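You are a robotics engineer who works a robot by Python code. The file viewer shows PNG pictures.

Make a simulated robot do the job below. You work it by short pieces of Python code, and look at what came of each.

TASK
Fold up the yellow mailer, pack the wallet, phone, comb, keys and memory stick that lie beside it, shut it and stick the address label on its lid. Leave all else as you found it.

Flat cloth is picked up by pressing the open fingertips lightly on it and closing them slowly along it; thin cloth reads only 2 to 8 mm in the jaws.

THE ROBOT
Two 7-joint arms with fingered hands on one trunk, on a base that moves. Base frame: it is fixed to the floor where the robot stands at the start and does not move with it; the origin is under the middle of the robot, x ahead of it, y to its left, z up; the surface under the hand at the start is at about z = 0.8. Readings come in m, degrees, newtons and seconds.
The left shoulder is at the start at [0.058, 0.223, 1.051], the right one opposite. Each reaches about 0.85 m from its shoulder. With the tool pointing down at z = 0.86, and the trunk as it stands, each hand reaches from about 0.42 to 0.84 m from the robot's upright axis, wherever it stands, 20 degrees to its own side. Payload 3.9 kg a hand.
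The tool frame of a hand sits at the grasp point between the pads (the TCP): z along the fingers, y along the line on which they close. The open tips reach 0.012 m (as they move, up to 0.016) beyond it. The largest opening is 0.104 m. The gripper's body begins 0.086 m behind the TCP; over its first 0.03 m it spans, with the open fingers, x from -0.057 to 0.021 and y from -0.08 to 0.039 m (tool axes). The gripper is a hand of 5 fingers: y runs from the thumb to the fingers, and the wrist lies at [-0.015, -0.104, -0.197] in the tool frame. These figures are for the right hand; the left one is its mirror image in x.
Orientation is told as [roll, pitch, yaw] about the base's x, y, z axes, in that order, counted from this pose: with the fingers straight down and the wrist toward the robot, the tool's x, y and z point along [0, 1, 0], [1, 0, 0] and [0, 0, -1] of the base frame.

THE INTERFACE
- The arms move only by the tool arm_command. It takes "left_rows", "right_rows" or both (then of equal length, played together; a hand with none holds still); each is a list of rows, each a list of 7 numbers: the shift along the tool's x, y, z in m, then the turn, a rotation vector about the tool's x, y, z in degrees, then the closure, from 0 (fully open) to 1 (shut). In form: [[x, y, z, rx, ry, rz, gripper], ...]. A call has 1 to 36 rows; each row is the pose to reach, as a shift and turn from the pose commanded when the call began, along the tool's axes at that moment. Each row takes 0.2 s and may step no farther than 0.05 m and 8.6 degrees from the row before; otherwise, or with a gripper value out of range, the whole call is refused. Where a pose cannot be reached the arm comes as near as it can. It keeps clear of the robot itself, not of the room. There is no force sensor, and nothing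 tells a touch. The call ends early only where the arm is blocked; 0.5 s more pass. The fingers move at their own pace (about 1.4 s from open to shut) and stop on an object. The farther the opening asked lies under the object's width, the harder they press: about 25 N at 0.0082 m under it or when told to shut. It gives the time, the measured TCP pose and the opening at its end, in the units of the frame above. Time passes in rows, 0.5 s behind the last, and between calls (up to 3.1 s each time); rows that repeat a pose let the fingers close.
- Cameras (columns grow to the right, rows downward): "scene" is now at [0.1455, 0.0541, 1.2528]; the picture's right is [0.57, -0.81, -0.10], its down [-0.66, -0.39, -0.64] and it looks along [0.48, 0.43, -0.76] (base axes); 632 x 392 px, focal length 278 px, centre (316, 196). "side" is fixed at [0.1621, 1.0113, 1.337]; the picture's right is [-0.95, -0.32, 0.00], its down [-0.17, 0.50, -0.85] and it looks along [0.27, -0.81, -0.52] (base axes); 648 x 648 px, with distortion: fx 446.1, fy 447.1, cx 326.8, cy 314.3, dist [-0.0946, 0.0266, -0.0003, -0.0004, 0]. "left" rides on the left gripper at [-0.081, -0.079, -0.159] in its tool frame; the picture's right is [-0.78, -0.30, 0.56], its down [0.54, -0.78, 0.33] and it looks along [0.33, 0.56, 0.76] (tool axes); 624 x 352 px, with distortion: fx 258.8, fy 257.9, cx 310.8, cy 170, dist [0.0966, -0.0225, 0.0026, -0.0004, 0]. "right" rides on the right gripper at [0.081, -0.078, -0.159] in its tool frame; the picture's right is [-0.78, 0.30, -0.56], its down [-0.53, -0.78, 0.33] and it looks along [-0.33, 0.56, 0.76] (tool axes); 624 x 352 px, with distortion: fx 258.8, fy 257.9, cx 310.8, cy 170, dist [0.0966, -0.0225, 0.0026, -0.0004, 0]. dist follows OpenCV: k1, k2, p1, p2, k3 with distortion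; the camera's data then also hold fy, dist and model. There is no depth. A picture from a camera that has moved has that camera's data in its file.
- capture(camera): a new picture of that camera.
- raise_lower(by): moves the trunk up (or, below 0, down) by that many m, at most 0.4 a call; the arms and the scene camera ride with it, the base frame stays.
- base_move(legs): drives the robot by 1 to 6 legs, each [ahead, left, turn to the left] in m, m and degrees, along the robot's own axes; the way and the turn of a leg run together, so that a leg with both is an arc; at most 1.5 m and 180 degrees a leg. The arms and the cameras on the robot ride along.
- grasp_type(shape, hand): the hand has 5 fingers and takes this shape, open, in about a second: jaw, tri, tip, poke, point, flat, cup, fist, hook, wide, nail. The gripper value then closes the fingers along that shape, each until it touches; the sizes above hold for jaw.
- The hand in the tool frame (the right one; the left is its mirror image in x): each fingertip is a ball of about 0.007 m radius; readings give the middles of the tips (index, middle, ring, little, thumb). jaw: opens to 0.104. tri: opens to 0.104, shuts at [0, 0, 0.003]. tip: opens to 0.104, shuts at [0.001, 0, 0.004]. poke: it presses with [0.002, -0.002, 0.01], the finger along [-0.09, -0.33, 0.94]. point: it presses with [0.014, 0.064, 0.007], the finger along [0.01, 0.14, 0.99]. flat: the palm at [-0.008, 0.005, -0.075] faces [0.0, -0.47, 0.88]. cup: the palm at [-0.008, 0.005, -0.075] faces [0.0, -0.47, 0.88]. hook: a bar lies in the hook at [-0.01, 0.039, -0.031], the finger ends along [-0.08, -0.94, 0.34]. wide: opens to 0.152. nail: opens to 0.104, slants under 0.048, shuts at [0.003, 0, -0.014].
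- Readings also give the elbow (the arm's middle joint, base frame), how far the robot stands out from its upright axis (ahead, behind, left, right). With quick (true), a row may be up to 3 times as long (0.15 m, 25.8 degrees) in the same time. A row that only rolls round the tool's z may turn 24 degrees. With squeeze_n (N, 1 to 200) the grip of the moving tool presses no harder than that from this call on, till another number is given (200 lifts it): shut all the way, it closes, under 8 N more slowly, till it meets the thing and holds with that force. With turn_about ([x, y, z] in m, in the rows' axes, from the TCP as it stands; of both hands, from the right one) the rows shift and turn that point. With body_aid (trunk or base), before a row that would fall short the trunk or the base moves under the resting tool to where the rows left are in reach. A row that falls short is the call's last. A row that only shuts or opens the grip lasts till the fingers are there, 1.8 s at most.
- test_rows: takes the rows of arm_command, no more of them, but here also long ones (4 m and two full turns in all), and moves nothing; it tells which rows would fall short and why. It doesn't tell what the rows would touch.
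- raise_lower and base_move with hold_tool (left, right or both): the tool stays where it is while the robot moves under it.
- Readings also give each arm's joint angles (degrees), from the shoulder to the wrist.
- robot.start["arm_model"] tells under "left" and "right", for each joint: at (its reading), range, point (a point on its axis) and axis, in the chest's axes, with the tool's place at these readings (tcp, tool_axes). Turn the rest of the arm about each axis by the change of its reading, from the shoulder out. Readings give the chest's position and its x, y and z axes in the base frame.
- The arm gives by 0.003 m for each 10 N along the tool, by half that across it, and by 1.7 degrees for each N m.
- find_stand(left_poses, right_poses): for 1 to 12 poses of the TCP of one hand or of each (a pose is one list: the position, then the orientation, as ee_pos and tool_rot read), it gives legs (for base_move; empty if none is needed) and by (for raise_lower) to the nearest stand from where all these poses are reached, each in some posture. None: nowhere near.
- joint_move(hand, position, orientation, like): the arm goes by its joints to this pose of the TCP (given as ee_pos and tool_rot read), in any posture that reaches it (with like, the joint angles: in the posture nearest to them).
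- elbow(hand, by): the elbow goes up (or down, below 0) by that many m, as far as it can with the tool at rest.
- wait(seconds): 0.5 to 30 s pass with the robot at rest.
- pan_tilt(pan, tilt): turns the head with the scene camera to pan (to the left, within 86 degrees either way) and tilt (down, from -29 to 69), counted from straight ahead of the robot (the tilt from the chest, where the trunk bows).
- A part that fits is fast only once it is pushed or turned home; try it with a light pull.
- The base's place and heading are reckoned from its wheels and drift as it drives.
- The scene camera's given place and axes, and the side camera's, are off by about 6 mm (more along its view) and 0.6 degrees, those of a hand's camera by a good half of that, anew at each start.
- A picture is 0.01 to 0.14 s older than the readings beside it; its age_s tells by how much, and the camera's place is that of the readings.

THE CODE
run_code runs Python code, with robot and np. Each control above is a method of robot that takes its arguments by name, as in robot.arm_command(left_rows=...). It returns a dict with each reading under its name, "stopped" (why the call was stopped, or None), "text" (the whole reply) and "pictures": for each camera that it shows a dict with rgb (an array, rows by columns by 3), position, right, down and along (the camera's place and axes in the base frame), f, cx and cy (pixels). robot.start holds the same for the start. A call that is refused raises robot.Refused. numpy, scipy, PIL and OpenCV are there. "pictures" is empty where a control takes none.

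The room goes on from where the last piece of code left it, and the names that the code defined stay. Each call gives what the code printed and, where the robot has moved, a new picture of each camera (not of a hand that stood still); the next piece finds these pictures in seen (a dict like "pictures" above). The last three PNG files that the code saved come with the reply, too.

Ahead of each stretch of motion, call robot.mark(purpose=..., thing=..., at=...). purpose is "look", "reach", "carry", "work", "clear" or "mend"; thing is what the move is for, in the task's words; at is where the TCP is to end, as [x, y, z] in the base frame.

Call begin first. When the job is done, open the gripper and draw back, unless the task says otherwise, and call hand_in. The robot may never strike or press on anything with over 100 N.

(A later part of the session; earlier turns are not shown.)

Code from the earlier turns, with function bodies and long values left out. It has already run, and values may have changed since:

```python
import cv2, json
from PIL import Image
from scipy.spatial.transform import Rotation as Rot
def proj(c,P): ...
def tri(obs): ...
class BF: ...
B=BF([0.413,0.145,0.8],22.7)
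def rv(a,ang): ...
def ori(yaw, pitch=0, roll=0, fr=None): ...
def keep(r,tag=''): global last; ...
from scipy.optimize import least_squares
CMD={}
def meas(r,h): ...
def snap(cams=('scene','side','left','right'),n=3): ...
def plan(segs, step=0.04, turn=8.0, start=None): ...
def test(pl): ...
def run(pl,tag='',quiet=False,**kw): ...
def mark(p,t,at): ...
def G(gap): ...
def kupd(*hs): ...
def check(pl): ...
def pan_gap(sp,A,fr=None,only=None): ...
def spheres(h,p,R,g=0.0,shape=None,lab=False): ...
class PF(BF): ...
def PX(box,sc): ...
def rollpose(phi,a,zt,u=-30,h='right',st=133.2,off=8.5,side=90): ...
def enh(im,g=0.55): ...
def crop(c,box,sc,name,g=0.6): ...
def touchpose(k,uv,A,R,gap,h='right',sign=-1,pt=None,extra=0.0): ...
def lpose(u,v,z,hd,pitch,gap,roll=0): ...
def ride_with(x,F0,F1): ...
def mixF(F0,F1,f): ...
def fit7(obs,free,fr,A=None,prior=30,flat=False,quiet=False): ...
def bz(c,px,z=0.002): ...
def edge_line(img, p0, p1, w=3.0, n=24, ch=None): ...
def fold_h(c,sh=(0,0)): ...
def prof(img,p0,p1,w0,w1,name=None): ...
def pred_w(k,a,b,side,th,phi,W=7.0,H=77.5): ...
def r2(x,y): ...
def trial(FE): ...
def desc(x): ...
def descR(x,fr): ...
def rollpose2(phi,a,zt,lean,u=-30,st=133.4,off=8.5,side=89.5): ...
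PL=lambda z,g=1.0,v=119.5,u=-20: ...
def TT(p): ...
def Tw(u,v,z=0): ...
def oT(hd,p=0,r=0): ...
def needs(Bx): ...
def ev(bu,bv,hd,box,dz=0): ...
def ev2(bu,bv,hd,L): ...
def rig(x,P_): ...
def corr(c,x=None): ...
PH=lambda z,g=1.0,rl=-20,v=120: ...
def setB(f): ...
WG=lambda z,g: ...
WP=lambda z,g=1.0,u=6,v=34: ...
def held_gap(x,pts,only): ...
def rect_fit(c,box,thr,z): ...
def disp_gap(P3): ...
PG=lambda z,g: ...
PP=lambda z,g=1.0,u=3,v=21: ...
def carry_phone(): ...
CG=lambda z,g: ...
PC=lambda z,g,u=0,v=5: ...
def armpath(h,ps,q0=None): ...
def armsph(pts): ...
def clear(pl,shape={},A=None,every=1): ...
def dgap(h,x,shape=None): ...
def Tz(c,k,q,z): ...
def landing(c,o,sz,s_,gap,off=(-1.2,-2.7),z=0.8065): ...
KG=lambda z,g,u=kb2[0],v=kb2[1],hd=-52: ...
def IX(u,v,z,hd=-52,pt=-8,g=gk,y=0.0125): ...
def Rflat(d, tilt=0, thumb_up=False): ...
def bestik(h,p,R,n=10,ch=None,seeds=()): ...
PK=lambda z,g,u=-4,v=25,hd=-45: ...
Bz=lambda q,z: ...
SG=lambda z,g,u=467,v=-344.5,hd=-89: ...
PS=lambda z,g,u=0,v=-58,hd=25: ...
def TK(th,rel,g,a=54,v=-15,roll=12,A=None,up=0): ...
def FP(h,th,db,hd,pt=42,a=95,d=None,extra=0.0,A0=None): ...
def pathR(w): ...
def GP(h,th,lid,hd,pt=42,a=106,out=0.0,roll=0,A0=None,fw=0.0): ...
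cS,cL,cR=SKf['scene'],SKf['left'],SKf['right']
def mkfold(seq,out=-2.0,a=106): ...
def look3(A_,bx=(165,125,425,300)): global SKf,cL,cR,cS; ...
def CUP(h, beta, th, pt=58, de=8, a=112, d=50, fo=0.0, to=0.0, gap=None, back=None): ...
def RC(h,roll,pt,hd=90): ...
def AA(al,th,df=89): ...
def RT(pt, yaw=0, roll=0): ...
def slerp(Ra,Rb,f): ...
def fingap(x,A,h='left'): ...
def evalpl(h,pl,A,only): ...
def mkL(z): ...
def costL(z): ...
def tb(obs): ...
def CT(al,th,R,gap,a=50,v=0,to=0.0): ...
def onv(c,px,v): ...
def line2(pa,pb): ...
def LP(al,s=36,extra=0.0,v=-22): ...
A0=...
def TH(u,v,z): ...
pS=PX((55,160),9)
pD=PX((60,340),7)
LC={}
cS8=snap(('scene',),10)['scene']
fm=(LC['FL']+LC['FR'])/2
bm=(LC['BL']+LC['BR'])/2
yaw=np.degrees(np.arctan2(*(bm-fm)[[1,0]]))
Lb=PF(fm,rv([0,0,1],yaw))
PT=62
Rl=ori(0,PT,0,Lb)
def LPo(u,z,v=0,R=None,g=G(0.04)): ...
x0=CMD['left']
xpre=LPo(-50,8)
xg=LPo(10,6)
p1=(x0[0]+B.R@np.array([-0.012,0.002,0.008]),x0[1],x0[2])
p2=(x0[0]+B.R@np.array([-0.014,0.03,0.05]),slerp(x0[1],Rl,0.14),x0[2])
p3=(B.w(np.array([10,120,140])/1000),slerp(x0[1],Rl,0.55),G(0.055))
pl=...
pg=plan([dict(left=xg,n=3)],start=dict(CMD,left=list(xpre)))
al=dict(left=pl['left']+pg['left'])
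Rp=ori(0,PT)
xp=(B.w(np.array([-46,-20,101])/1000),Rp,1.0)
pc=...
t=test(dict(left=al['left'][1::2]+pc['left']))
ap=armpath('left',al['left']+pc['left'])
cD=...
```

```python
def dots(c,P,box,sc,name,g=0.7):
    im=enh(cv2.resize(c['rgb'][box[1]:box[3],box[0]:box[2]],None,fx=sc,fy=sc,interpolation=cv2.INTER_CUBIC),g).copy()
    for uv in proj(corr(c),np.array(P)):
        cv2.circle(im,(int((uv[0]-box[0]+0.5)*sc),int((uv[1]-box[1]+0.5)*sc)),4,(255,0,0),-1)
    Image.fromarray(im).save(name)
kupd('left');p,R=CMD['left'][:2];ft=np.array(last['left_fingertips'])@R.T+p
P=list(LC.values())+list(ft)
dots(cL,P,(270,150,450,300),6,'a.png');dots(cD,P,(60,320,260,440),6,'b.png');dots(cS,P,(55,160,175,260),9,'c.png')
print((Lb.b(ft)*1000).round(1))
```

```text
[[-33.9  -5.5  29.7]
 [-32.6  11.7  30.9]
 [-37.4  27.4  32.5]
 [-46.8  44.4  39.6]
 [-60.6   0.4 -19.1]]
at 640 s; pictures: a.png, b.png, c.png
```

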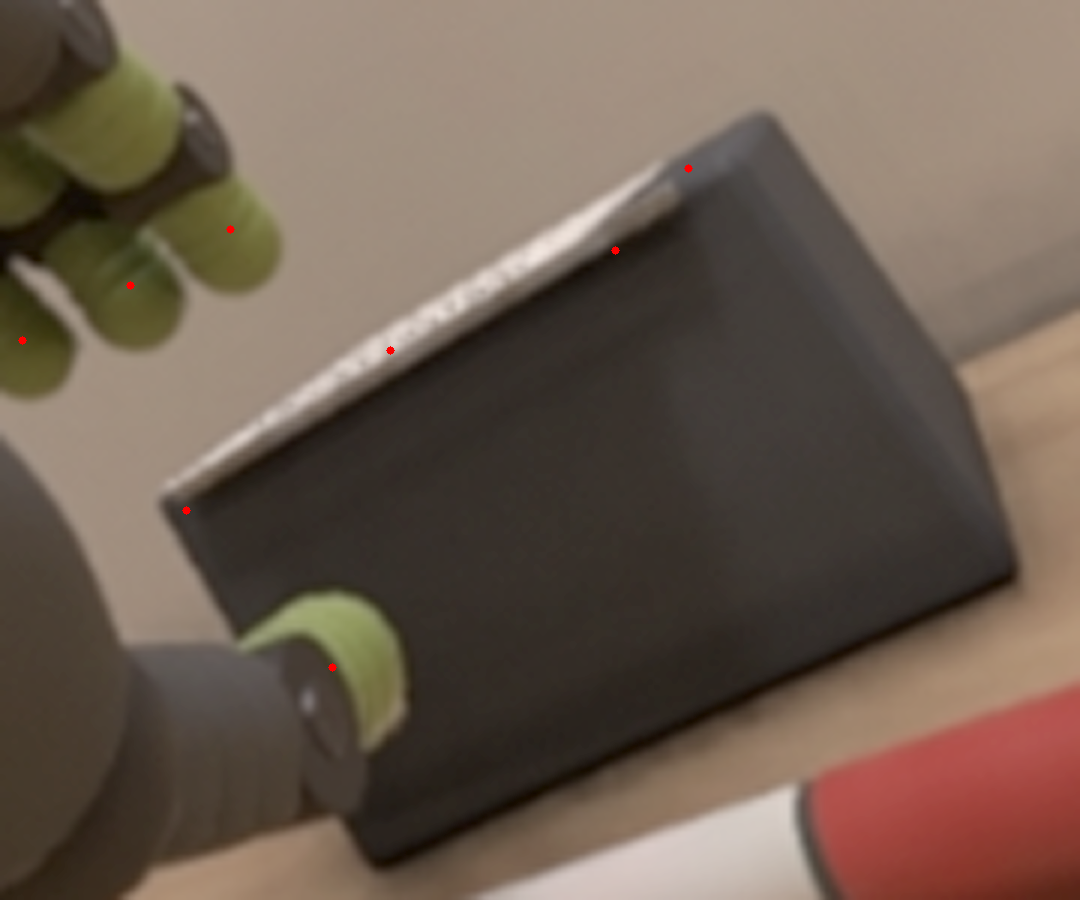

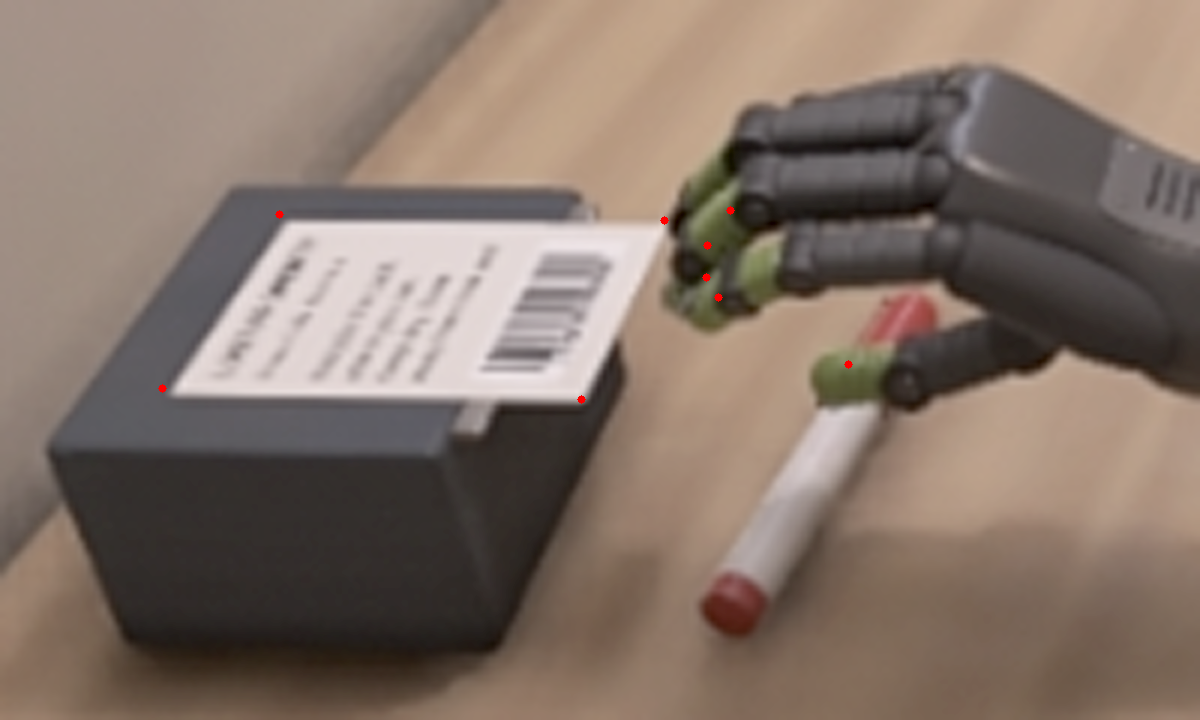

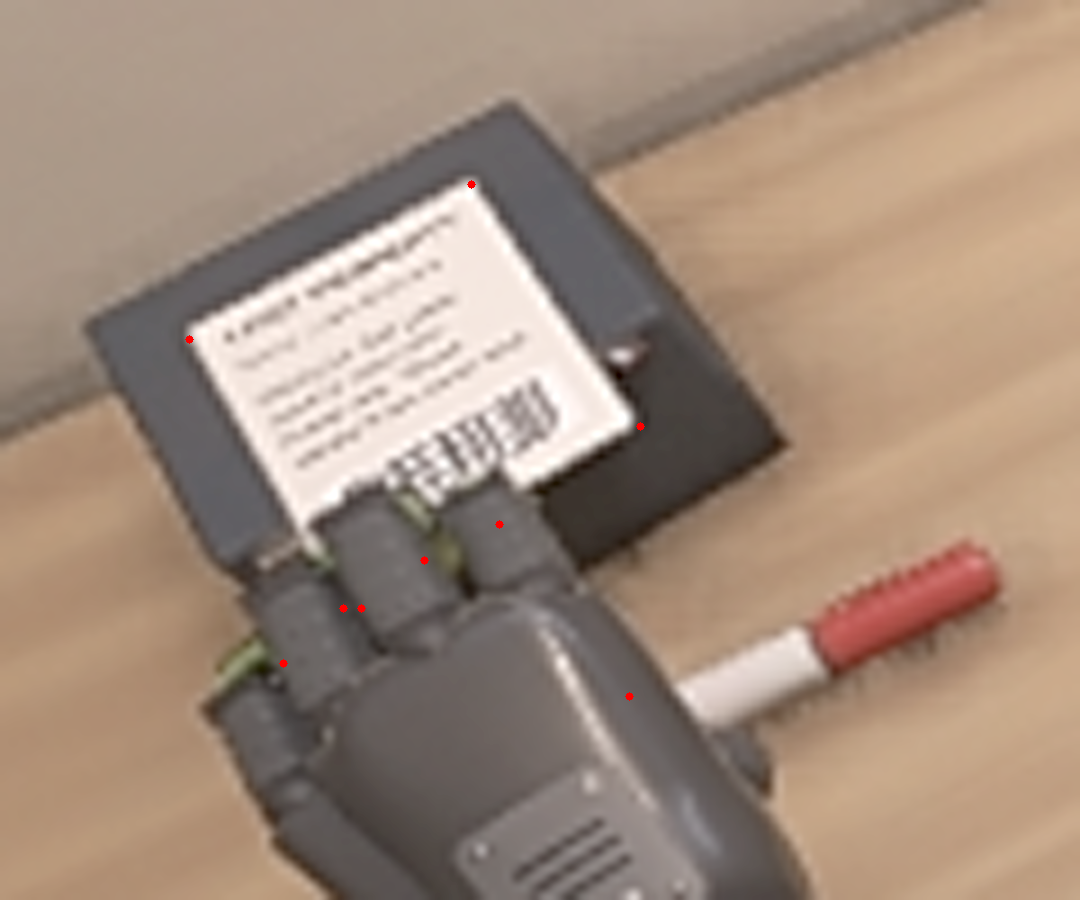

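```python
xg=LPo(10,5,1,g=G(0.026))
pl=plan([dict(left=LPo(-15,6,1,g=G(0.034))),dict(left=xg,n=2),dict(left=(xg[0],Rl,1.0))])
mark('reach','address label',xg[0]);r=run(pl,'pinch label')
SK=snap(('scene','left','side'),3);cL,cS,cD=SK['left'],SK['scene'],SK['side']
crop(cL,(230,120,500,320),4,'a.png');crop(cD,(60,320,260,440),6,'b.png',g=0.8);print(last['left_fingertips'])
```

```text
t 642.6 rows 4
  left box [158.8 444.   76.7] err mm [ 2.1 -0.5  1.2] rot err 0.3 gap 0.0003 q [6.5, 45.1, -43.0, 89.8, -67.8, -74.2, 117.9]
  right box [ 90.4 -24.8  46.6] err mm [-0.5  1.4 -1.1] rot err 0.3 gap 0.0429 q [38.3, 18.0, -38.6, 54.2, 110.1, -78.2, -94.2]
[[-0.0068, 0.0061, 0.0039], [0.0109, 0.007, 0.0028], [0.0275, 0.0049, 0.0007], [0.0432, 0.0022, -0.0118], [-0.001, -0.0056, 0.0019]]
at 643 s; pictures: scene, left, side, a.png, b.png
```

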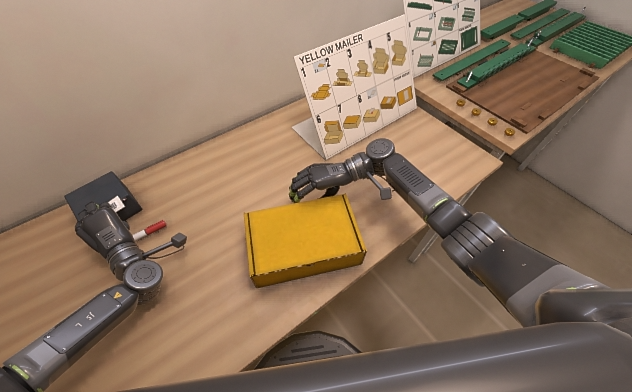

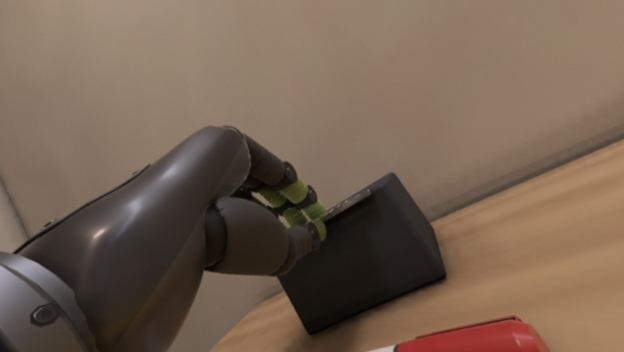

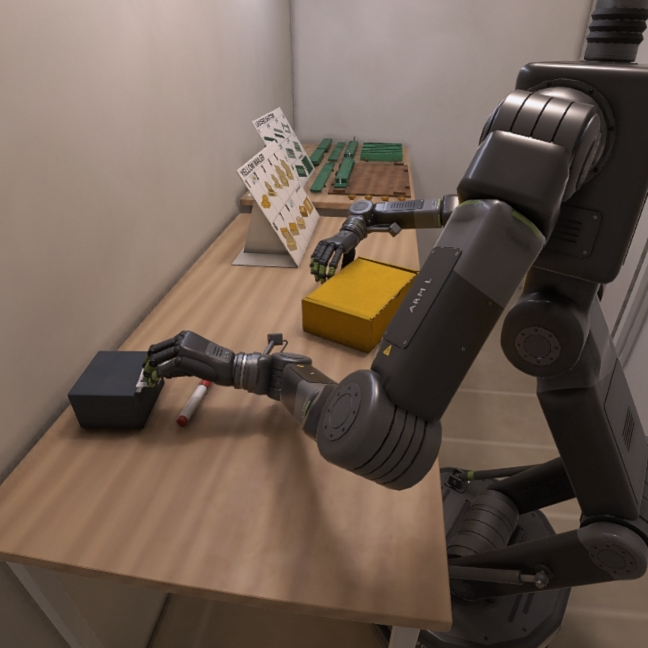

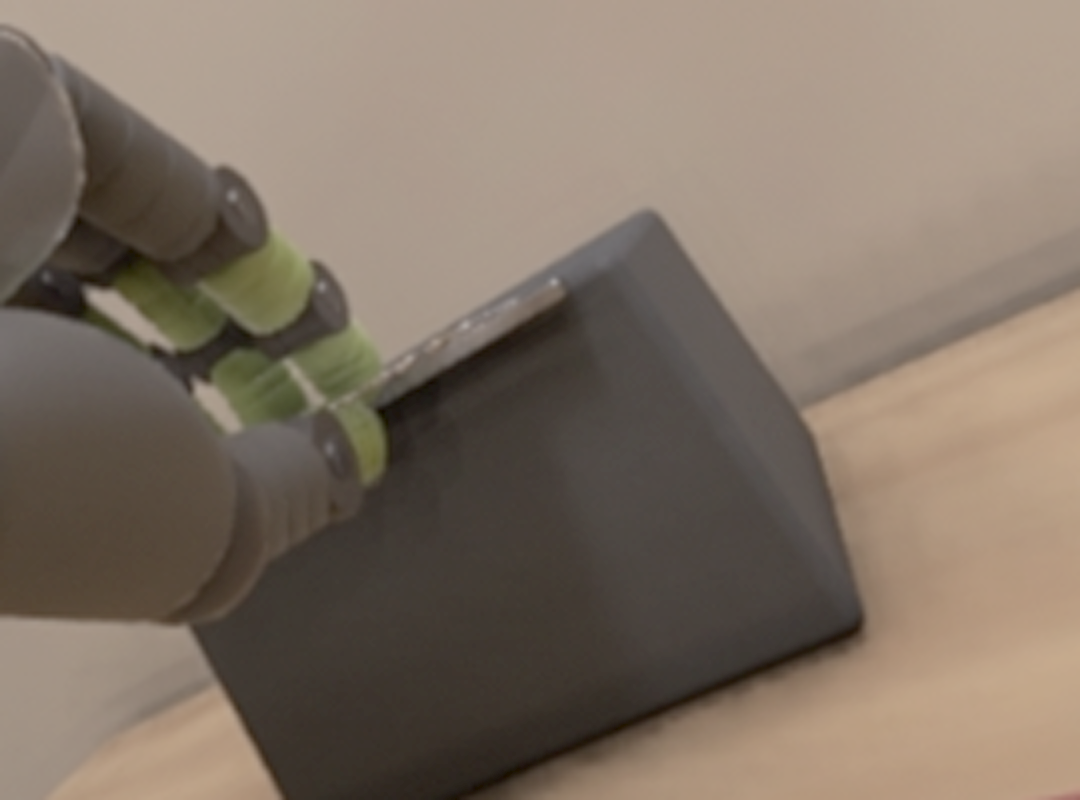

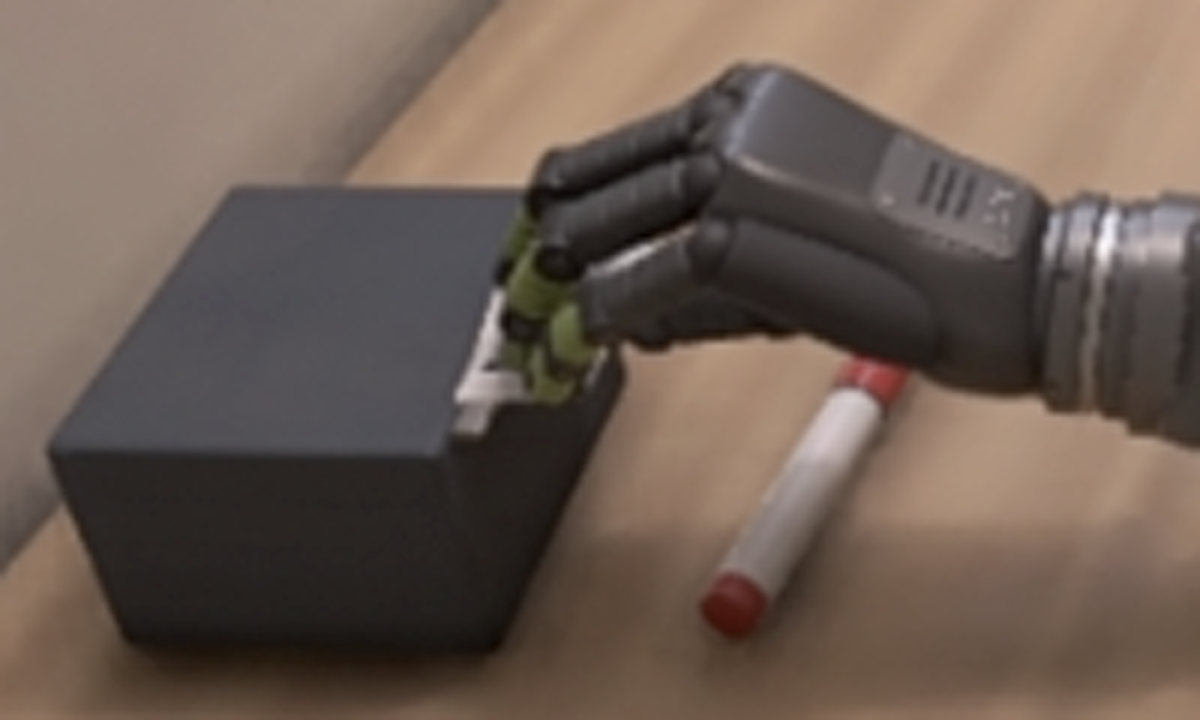

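```python
SK=snap(('scene','left','side'),8);cL,cS,cD=SK['left'],SK['scene'],SK['side']
crop(cL,(270,170,400,250),9,'a.png');crop(cD,(120,345,190,405),16,'b.png',g=0.8);crop(cS,(62,168,150,240),12,'c.png',g=0.8)
```

```text
at 643 s; pictures: a.png, b.png, c.png
```

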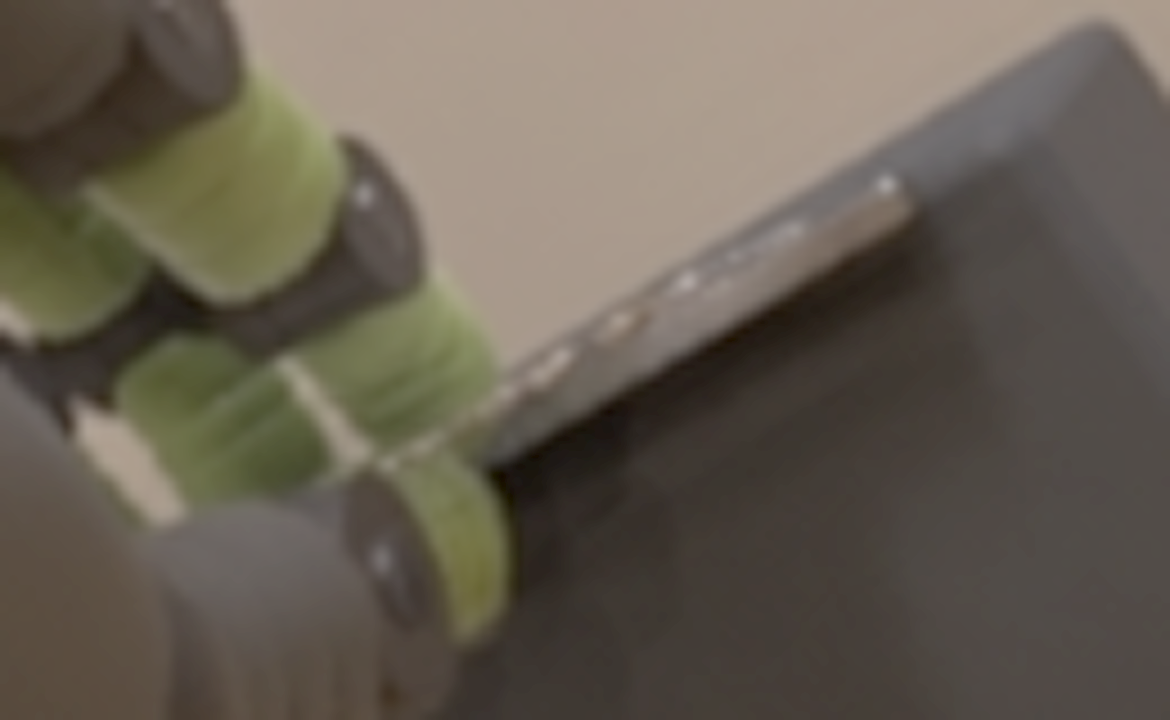

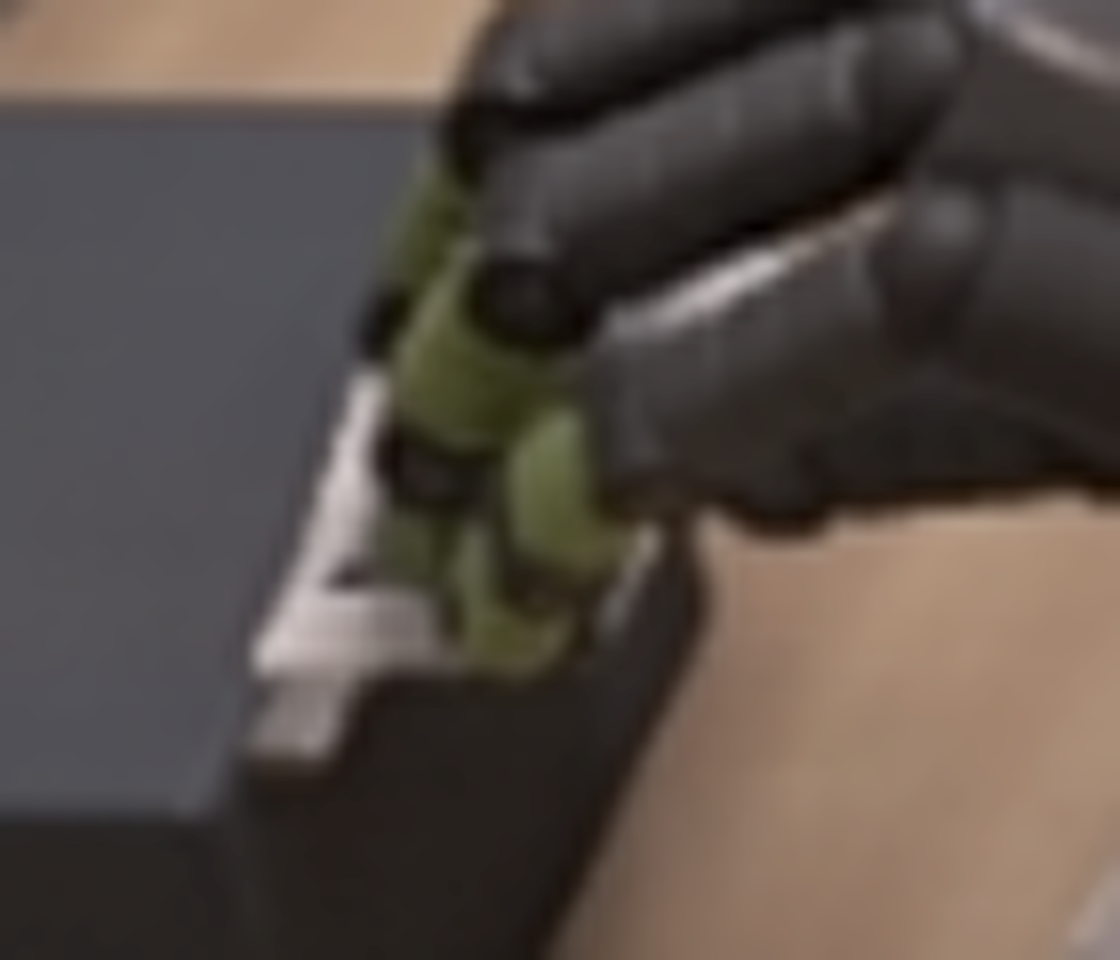

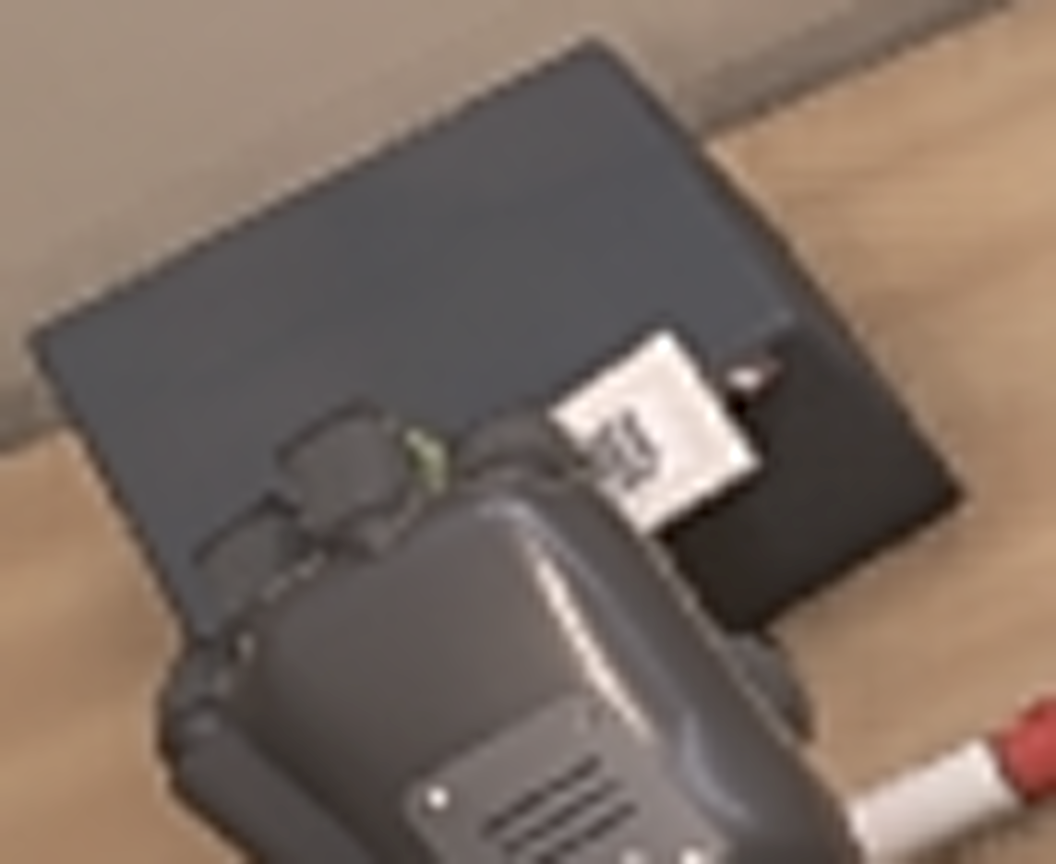

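```python
pl=plan([dict(left=LPo(10+du,5+dz,1,g=1.0)) for du,dz in ((-3,1),(-8,4),(-16,10),(-26,22),(-38,42),(-50,70))])
t=test(pl)
mark('carry','address label',pl['left'][-1][0]);r=run(pl,'peel label')
SK=snap(('scene','left','side'),5);cL,cS,cD=SK['left'],SK['scene'],SK['side']
crop(cL,(230,100,560,352),3,'a.png');crop(cD,(60,270,290,440),5,'b.png',g=0.8);crop(cS,(30,150,190,290),7,'c.png',g=0.8);print(last['left_fingertips'])
```

```text
TEST 6 every row is in reach
left fingertips at the last pose, as now bent (base frame): [[0.586, 0.538, 0.95], [0.58, 0.554, 0.951], [0.572, 0.568, 0.95], [0.555, 0.579, 0.954], [0.578, 0.54, 0.941]]
t 644.9 rows 6
  left box [115.3 417.4 143.8] err mm [ 1.6 -1.6 -1.7] rot err 0.3 gap 0.0002 q [1.1, 51.7, -41.1, 111.0, -63.0, -82.4, 105.8]
  right box [ 90.2 -24.8  46.6] err mm [-0.7  1.4 -1.1] rot err 0.3 gap 0.0429 q [38.3, 18.0, -38.6, 54.3, 110.1, -78.2, -94.2]
[[-0.0047, 0.0057, 0.004], [0.0119, 0.0049, 0.0033], [0.0264, 0.0033, -0.0007], [0.0432, 0.0022, -0.0118], [0.0002, -0.0034, 0.0015]]
at 645 s; pictures: scene, left, side, a.png, b.png, c.png
```

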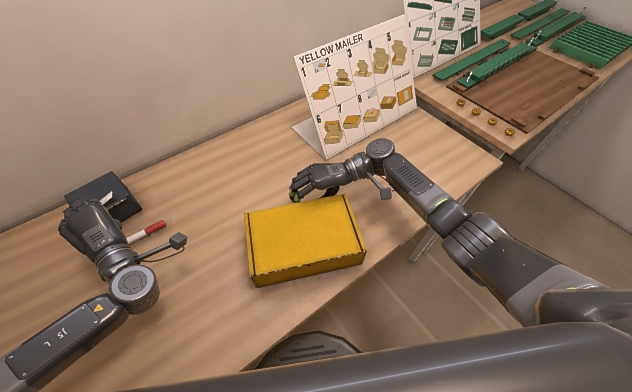

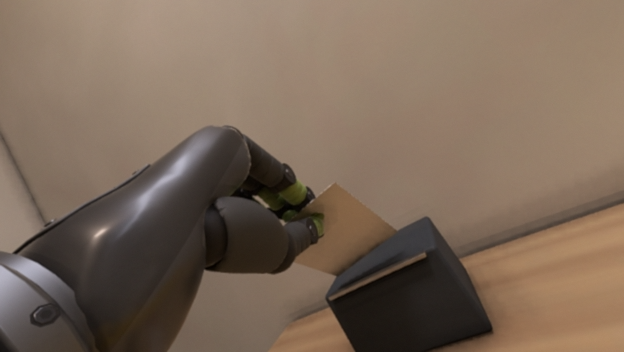

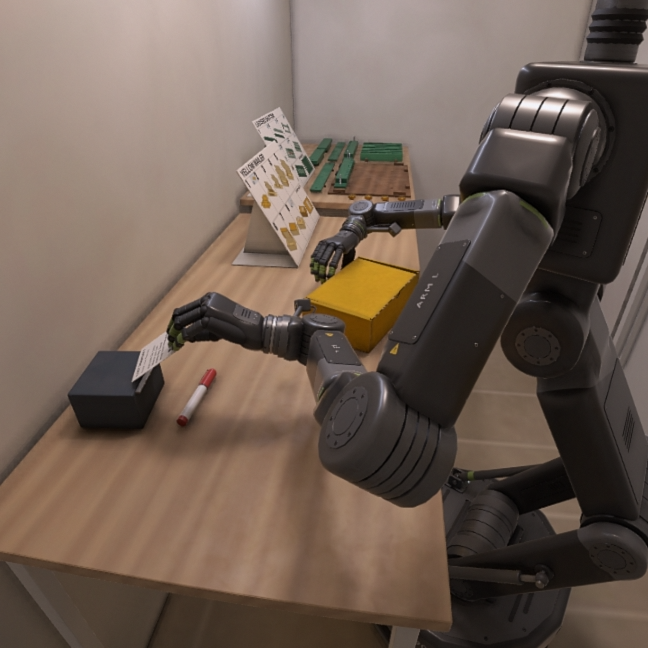

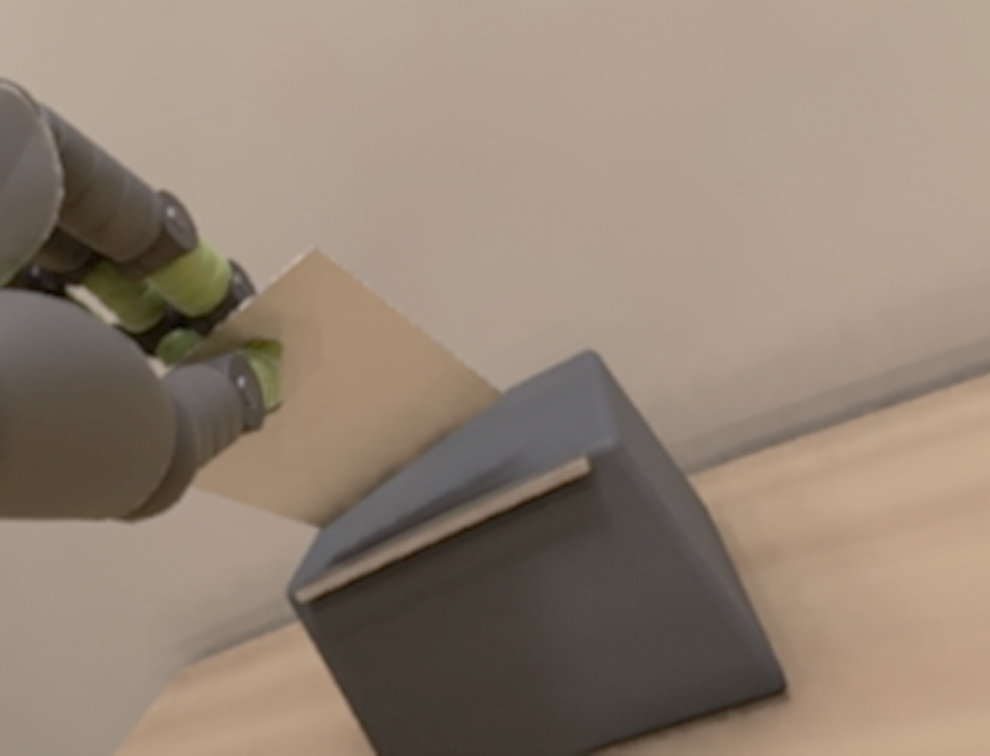

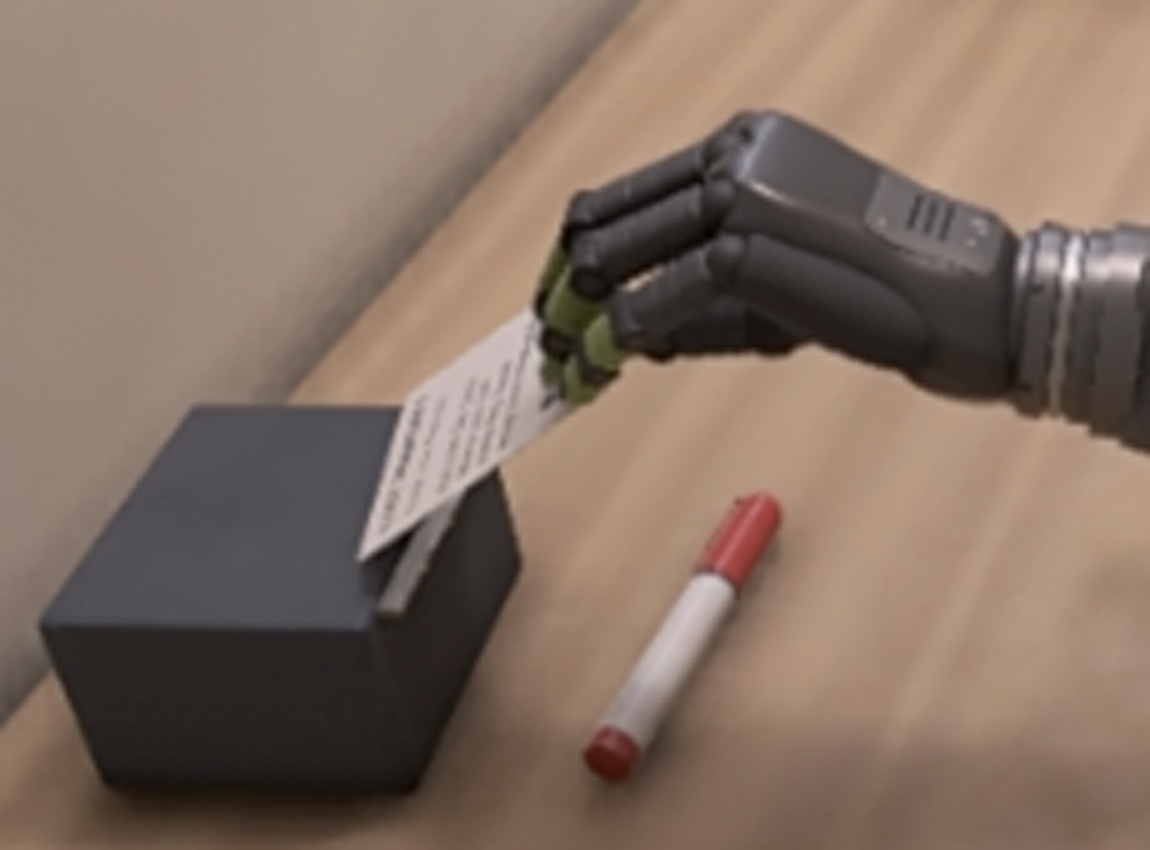

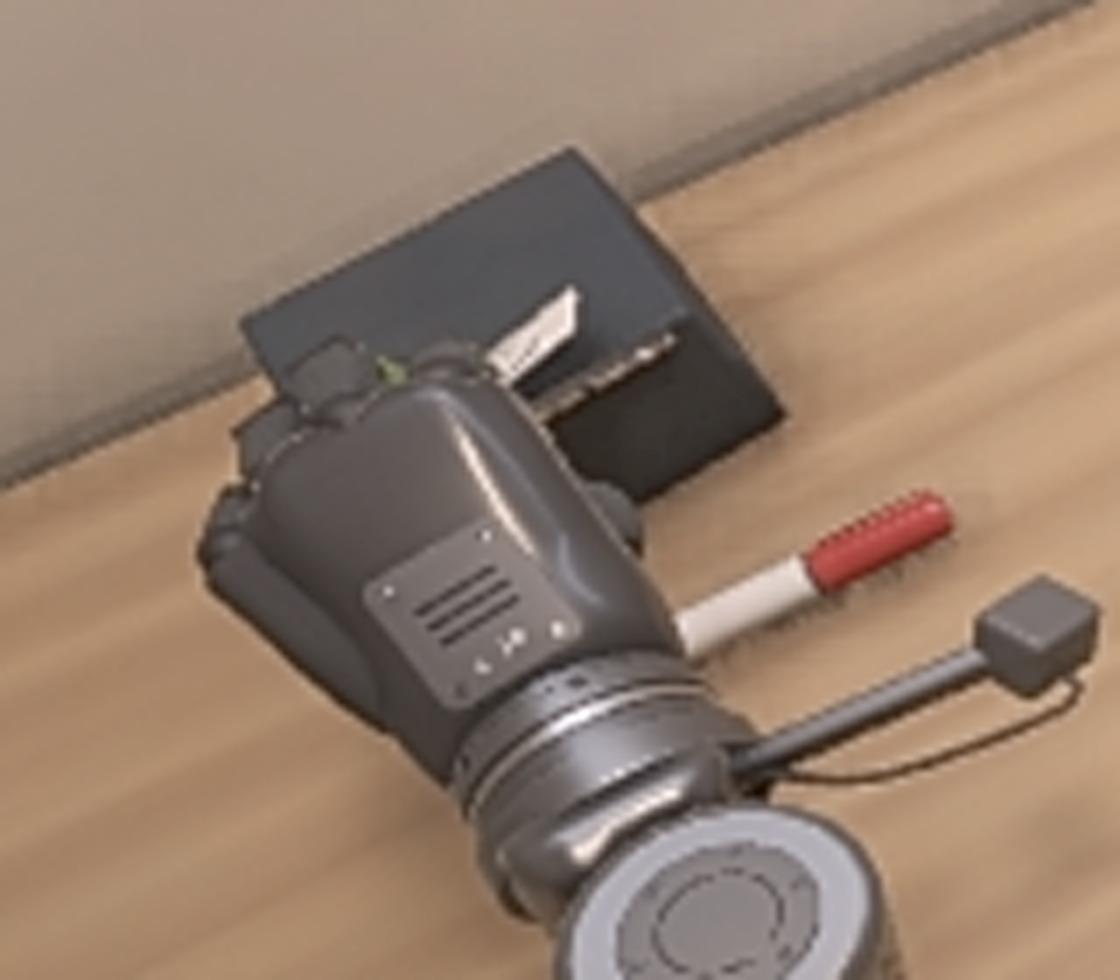

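```python
pL=PX((230,100),3);pD=PX((60,270),5);pS=PX((30,150),7)
p,R=meas(last,'left')
def tl(obs):
    q,e=tri([(corr(c),px) for c,px in obs]);print((Lb.b(q)*1000).round(1),'tool',(R.T@(q-p)*1000).round(1),e);return q
nr=tl([(cL,pL(316,246)),(cS,pS(572,287))]);fr_=tl([(cL,pL(500,392)),(cD,pD(405,403))]);fr2=tl([(cL,pL(500,392)),(cS,pS(578,328))]);fl_=tl([(cL,pL(322,527)),(cD,pD(360,560))])
print(np.linalg.norm(fr_-nr),np.linalg.norm(fr2-nr),np.linalg.norm(fr_-fl_))
crop(cL,(270,165,420,290),8,'a.png')
```

```text
[-35.  -39.9  92.3] tool [-38.7  18.9  -5.2] [0.0074, 0.0074]
[ 47.5 -31.4  21.7] tool [-30.5  -4.4 100.9] [0.003, 0.003]
[ 23.  -35.1  29.5] tool [-34.1  -9.1  75.7] [0.0028, 0.0028]
[37.1 42.1 12.9] tool [ 42.9 -17.1  96.2] [0.002, 0.002]
0.10890823687282712 0.08568102912852478 0.07471578498313275
at 645 s; pictures: a.png
```

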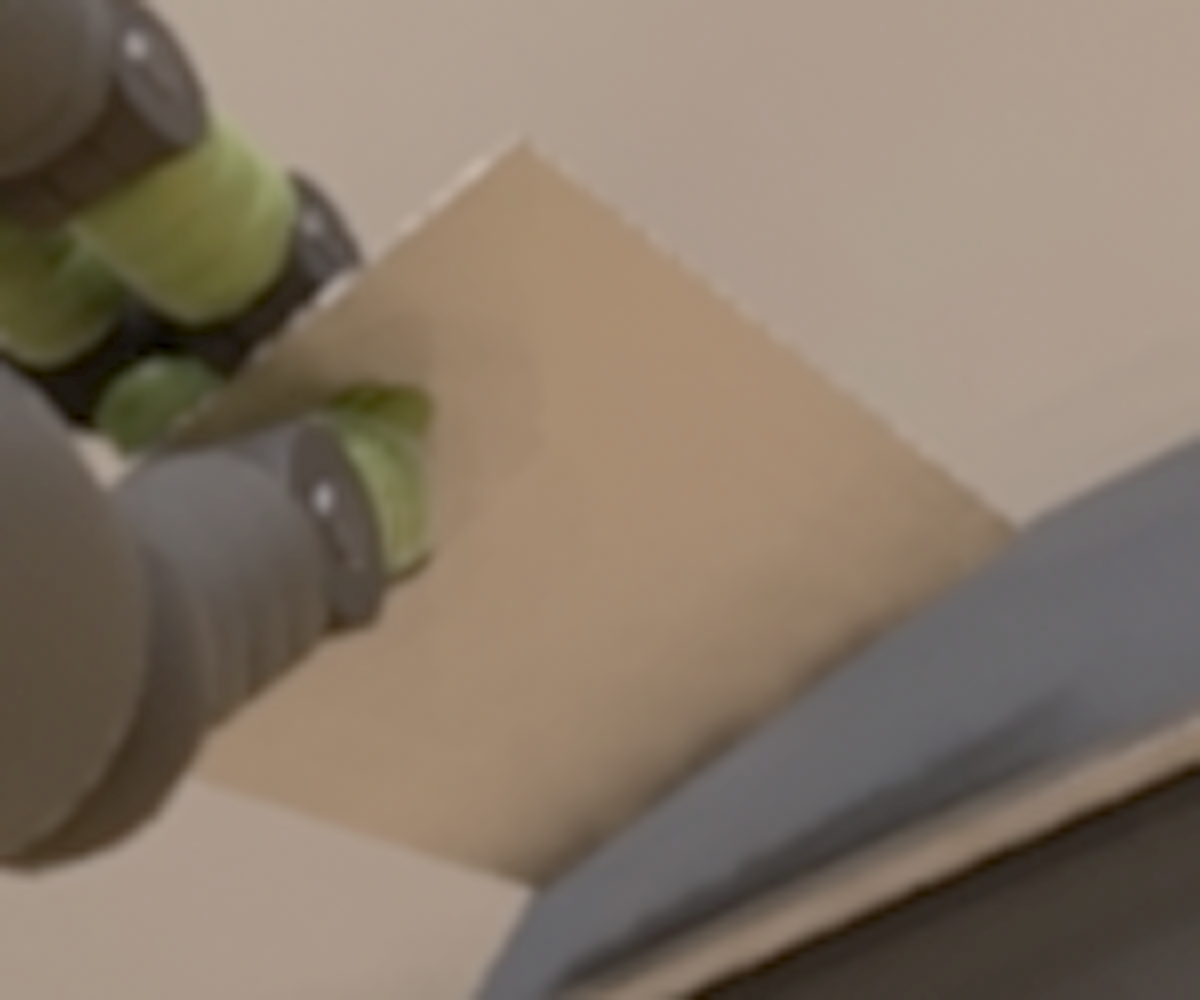

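```python
LW,LL=0.0775,0.117
def labpts(z,p,R):
    # label frame in tool: origin near-edge middle, columns: along (near to far), left, up
    Rm=Rot.from_rotvec(np.radians(z[3:6])).as_matrix()@np.array([[0,1,0],[0,0,1],[1,0,0.]])
    loc=np.array([[0,-LW/2,0],[LL,-LW/2,0],[LL,LW/2,0],[0,LW/2,0]])  # NR, FR, FL, NL
    return (loc@Rm.T+z[:3]/1000)@R.T+p,Rm
def fitlab(cor,edg,z0,p,R):
    cs={id(o[0]):corr(o[0]) for o in cor+edg}
    def res(z):
        Q,_=labpts(z,p,R);o=[(proj(cs[id(c)],Q[i])[0]-np.array(px))*w for c,i,px,w in cor];o=list(np.concatenate(o))
        for c,i,j,px,w in edg:
            L=proj(cs[id(c)],np.linspace(Q[i],Q[j],60));d=np.linalg.norm(L-px,axis=1);k=int(np.clip(d.argmin(),0,58));t=L[k+1]-L[k];t/=np.linalg.norm(t);o.append(w*(t[0]*(px[1]-L[k,1])-t[1]*(px[0]-L[k,0])))
        return np.array(o)
    s=least_squares(res,z0,loss='soft_l1');print(s.x.round(1),s.fun.round(1));return s.x
pL8=PX((270,165),8)
cor=[(cL,0,pL8(525,138),1),(cL,1,pL8(1018,530),1),(cL,2,pL8(533,885),1),(cD,2,pD(360,560),.4),(cD,1,pD(405,403),.4),(cS,1,pS(572,287),.4),(cS,0,pS(578,328),.4)]
edg=[(cL,2,3,pL8(200,778),1),(cL,0,3,pL8(180,430),1),(cD,2,3,pD(560,418),.4),(cD,0,1,pD(533,308),.4)]
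zl=fitlab(cor,edg,np.array([0,3,-12,12,0,0.]),p,R)
Q,Rm=labpts(zl,p,R);print((Lb.b(Q)*1000).round(1));print('tool',((Q-p)@R*1000).round(1))
dots(cL,Q,(250,150,420,300),6,'a.png');dots(cD,Q,(60,300,260,440),6,'b.png');dots(cS,Q,(55,160,175,260),9,'c.png')
```

```text
[  3.    4.8 -17.2   6.4   1.8  -9. ] [ 0.3  0.1  0.6 -0.1 -0.2  0.1 -1.  -0.6 -0.3 -1.3 -0.6  0.3 -0.8  0.8  0.7 -0.5  0.4 -0.8]
[[-48.1 -36.5  90.1]
 [ 48.1 -33.5  23.5]
 [ 39.5  43.   14.6]
 [-56.6  40.   81.2]]
tool [[-35.3  10.7 -15.7]
 [-32.7  -2.6 100.6]
 [ 43.8 -14.5  97.5]
 [ 41.2  -1.2 -18.7]]
at 645 s; pictures: a.png, b.png, c.png
```

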